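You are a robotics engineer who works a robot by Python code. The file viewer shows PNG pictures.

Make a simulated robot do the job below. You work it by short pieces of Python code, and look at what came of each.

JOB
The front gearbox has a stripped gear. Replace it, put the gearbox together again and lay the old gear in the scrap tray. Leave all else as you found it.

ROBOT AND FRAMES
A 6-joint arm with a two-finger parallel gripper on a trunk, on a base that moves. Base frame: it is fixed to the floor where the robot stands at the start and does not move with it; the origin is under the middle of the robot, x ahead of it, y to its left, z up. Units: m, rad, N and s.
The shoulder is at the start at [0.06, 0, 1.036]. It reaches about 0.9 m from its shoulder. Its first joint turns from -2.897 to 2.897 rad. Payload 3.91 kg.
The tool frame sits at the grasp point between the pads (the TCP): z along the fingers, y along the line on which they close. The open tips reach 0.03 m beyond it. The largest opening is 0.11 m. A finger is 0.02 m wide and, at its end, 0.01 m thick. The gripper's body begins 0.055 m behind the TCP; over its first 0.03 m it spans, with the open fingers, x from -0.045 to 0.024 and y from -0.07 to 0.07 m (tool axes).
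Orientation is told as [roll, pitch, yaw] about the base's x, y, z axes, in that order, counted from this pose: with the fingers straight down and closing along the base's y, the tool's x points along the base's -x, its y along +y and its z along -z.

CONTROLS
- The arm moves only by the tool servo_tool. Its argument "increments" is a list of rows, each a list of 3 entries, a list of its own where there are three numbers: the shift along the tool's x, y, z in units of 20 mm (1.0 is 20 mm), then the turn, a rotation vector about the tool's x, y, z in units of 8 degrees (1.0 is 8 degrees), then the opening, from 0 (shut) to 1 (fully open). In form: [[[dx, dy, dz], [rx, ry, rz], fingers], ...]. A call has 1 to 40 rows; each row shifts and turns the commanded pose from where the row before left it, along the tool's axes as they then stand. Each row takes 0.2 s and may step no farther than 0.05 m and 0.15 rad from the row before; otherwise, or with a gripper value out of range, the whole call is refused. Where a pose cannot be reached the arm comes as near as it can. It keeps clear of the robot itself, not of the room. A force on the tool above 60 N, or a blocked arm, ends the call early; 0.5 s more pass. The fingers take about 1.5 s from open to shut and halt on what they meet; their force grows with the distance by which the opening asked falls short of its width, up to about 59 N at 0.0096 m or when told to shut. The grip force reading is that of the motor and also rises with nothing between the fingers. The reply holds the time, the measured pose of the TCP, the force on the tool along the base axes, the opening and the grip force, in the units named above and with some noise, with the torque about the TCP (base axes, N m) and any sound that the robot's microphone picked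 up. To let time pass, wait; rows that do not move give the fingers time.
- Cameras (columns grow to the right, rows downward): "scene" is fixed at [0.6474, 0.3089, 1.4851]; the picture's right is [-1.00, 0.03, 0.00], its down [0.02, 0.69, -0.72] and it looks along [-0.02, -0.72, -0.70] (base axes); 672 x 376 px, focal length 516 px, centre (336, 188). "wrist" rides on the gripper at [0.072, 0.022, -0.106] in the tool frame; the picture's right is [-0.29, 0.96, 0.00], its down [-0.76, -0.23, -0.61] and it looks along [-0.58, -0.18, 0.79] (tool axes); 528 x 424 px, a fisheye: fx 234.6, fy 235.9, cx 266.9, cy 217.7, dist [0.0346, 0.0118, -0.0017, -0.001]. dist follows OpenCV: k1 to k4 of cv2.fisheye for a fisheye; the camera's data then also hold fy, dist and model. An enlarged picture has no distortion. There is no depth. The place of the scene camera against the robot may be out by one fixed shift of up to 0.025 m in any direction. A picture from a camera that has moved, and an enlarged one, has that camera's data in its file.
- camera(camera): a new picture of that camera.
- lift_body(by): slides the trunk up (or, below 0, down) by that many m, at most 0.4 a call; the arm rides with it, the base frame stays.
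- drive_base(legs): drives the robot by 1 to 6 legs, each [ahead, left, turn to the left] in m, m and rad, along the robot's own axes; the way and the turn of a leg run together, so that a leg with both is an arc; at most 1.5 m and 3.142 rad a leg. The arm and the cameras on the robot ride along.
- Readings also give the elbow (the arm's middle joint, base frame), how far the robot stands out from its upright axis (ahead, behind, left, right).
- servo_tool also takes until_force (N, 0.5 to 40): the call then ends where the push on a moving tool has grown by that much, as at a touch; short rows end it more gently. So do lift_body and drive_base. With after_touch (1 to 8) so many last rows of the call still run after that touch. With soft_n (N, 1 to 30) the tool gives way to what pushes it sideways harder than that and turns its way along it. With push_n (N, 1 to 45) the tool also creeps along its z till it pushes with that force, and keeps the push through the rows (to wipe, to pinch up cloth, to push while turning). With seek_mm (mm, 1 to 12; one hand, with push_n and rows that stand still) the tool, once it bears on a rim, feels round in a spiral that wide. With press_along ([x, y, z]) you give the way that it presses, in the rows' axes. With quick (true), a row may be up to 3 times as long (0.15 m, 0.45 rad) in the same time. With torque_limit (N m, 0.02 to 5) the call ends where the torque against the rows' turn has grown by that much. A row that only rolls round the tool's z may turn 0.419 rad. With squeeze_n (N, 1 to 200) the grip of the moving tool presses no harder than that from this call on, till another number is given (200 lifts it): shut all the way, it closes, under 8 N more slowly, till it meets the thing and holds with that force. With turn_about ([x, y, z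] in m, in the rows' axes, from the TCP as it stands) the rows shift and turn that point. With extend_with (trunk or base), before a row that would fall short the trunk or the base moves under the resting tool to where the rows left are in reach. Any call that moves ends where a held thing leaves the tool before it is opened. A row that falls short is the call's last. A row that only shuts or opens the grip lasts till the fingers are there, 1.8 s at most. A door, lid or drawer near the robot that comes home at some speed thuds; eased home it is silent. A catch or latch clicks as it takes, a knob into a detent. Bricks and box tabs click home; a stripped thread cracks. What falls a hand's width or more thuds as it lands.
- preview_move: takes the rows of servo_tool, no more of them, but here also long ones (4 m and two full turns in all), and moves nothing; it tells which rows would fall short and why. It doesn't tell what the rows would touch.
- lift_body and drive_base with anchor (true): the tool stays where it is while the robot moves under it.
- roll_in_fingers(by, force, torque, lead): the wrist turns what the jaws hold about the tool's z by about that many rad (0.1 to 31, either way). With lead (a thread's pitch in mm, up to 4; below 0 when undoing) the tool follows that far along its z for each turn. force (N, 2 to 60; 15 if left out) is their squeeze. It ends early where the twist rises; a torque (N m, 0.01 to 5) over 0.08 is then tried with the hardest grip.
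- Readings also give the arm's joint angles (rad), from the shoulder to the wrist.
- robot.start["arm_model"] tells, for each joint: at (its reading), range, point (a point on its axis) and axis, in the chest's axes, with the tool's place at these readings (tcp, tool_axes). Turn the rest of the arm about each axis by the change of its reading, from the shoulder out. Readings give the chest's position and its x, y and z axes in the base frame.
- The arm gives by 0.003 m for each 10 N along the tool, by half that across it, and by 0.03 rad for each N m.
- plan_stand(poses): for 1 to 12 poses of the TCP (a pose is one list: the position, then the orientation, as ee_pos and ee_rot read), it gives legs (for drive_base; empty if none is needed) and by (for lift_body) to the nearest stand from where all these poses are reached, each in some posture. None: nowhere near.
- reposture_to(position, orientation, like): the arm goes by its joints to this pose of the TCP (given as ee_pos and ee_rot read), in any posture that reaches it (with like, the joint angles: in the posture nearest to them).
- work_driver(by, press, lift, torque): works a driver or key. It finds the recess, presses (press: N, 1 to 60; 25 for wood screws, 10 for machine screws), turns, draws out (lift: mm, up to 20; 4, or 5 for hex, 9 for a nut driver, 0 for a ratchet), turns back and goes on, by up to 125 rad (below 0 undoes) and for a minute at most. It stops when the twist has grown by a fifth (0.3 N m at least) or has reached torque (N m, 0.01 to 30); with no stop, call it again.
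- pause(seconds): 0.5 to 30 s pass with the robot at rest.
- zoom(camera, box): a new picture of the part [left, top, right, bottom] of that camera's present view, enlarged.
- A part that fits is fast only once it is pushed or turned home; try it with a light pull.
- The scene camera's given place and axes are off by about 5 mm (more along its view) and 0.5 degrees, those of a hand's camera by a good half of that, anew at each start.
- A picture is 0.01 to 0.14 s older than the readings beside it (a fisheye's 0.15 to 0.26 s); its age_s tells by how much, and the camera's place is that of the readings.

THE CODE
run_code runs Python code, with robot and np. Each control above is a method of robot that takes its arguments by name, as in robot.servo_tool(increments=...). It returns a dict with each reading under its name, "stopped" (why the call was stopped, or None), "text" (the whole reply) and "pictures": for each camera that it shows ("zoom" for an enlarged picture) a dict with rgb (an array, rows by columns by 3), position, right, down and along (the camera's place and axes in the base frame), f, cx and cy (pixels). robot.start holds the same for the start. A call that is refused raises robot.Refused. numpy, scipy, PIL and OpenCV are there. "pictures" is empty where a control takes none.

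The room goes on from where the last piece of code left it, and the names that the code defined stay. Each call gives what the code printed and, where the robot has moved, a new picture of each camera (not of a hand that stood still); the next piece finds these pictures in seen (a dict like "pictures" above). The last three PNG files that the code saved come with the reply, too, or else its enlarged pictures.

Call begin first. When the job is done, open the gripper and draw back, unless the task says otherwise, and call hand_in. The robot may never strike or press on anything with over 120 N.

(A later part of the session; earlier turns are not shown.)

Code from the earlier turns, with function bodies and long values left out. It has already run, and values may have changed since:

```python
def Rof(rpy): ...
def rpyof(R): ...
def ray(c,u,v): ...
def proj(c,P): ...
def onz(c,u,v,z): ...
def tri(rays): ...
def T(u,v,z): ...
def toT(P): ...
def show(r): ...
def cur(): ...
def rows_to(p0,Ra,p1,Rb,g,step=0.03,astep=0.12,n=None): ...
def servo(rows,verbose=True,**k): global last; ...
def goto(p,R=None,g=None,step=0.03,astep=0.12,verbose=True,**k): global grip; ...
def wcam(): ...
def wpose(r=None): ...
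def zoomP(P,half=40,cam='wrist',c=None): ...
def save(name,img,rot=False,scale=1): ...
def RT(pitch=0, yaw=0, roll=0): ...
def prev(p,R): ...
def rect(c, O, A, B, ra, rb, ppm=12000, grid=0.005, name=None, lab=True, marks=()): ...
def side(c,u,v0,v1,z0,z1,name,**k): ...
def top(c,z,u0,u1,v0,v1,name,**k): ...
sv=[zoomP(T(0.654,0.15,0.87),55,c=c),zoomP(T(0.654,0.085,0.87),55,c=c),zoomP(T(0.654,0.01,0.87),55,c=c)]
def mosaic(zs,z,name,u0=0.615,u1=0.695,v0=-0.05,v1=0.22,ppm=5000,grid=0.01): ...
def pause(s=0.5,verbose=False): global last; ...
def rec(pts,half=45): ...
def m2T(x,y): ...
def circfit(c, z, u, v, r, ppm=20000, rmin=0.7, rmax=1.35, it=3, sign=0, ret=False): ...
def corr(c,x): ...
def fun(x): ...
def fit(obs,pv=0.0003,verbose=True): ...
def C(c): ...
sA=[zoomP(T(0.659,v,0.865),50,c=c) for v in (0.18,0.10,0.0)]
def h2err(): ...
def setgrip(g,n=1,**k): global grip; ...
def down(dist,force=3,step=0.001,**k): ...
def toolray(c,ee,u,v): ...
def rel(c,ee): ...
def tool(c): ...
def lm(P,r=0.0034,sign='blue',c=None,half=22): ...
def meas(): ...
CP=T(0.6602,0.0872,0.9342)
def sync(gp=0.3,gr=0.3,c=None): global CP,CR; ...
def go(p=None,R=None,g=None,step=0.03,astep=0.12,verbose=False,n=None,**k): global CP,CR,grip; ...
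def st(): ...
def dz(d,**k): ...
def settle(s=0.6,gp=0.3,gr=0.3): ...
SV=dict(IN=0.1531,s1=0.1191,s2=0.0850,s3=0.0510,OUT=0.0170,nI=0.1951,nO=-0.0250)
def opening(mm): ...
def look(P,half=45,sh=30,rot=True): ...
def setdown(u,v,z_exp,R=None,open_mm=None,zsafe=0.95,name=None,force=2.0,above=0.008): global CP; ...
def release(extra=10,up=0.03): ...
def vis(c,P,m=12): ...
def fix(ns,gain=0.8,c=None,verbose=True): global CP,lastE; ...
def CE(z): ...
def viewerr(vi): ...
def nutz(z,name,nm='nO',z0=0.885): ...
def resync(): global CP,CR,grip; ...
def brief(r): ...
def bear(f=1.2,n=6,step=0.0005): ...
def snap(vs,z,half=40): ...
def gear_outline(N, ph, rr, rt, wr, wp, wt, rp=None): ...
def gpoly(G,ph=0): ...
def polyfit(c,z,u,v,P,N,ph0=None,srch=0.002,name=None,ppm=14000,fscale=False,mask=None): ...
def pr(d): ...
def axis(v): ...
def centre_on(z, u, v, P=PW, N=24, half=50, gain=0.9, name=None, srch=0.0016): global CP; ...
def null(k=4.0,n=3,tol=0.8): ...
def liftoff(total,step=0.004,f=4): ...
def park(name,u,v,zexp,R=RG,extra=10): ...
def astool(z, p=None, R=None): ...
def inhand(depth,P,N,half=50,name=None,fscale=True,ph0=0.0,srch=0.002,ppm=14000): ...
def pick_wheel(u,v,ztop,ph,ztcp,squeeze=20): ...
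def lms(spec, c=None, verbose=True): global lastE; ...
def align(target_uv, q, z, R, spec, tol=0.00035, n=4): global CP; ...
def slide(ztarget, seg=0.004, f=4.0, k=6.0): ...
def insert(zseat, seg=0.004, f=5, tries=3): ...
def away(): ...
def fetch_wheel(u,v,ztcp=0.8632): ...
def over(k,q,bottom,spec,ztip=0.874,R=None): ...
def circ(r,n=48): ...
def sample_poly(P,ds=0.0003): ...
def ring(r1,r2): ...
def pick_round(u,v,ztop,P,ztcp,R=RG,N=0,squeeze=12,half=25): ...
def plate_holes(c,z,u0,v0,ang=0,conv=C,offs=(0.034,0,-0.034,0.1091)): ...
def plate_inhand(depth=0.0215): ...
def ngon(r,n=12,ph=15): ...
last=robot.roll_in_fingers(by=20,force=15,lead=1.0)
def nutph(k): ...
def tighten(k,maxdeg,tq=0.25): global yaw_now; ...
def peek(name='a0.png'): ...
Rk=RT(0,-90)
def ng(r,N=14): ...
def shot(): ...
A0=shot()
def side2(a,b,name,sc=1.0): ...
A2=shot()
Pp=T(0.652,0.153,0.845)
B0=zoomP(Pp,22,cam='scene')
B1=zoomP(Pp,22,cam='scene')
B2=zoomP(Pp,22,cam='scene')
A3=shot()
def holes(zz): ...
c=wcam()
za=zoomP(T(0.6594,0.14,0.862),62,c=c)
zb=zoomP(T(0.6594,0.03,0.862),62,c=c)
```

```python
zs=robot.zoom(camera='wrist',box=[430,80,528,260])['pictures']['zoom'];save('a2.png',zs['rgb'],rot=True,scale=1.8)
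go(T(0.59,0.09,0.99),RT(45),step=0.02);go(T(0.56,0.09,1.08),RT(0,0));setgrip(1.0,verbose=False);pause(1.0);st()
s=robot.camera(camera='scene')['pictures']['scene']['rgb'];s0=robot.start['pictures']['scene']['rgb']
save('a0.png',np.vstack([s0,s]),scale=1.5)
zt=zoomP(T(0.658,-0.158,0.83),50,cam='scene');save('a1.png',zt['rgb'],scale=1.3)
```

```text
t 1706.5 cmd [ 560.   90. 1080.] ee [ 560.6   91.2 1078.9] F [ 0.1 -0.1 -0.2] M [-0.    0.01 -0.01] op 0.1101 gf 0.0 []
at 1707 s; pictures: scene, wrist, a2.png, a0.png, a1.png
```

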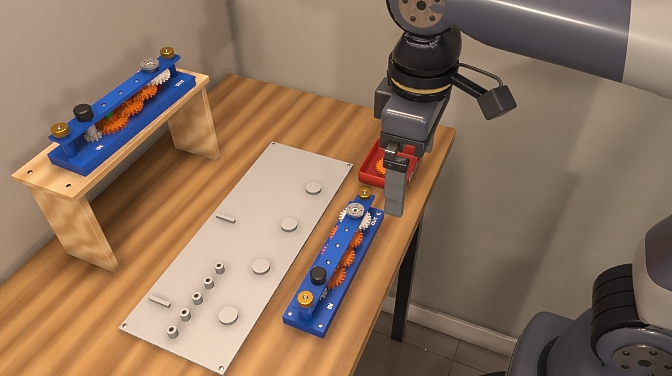

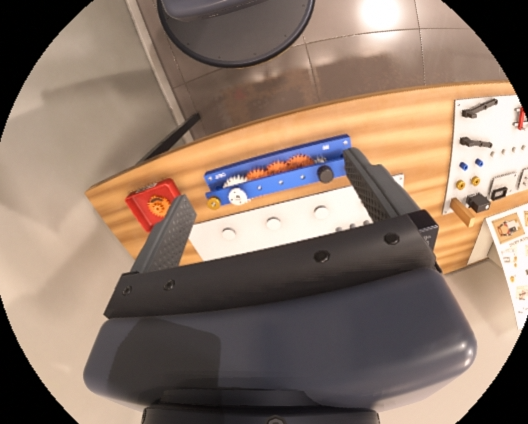

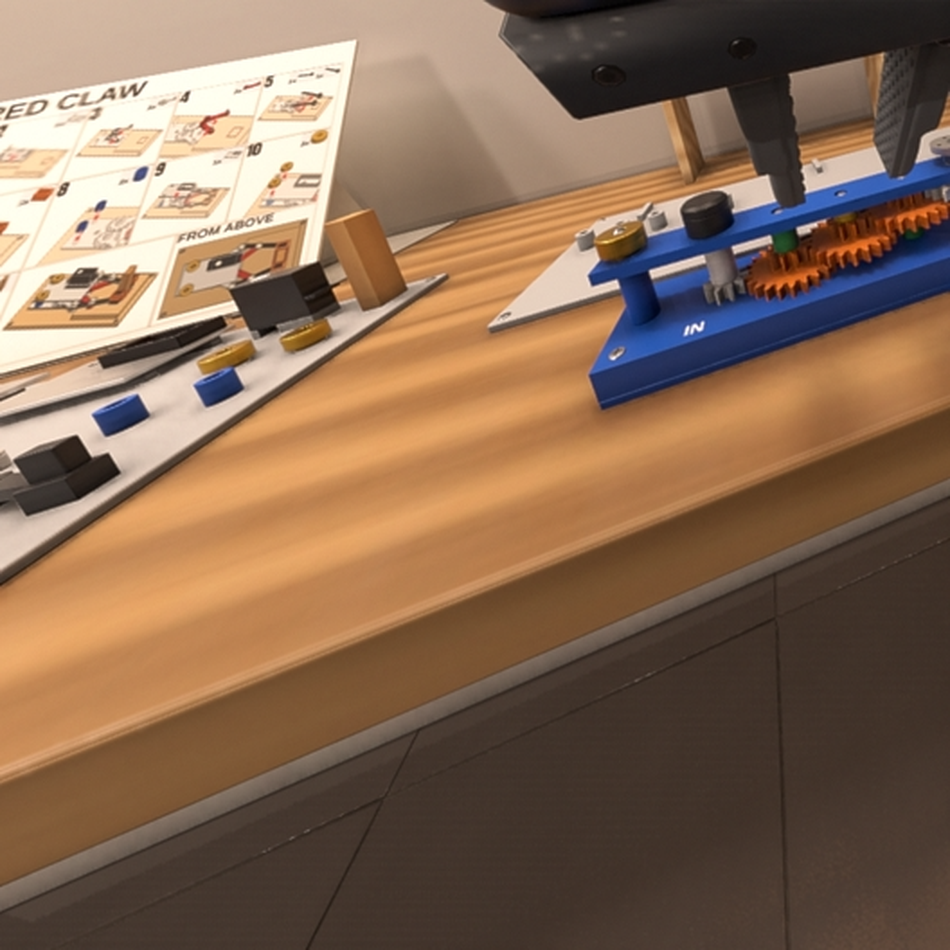

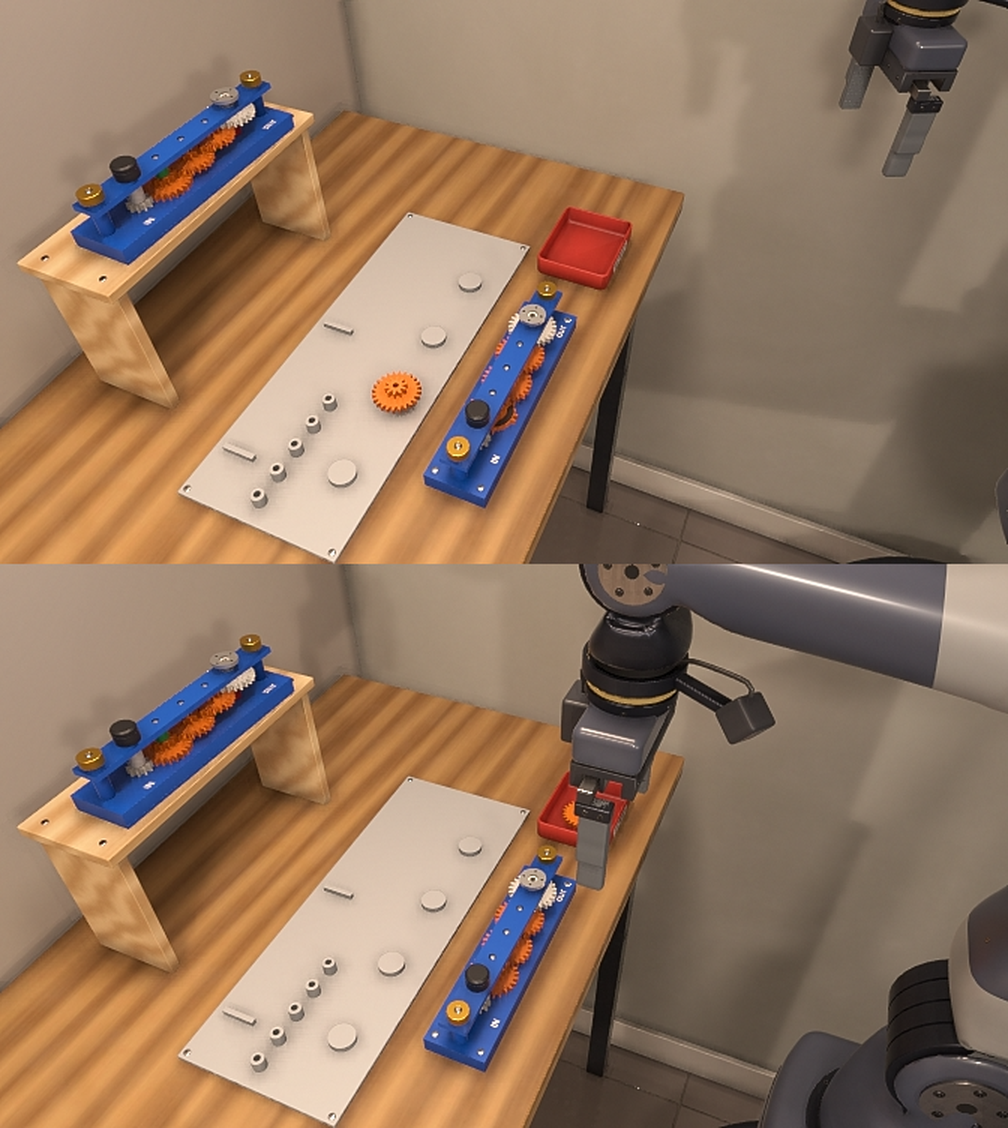

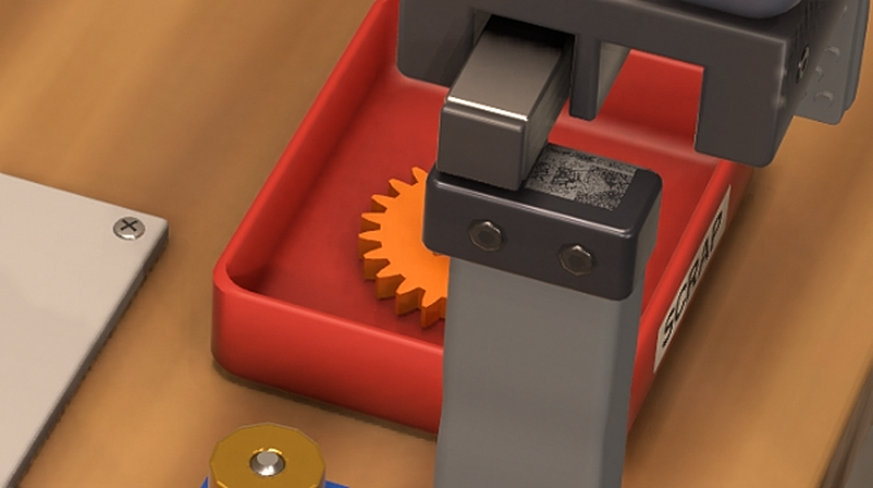

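Request:
hand_in()

```text
Handed in.
```

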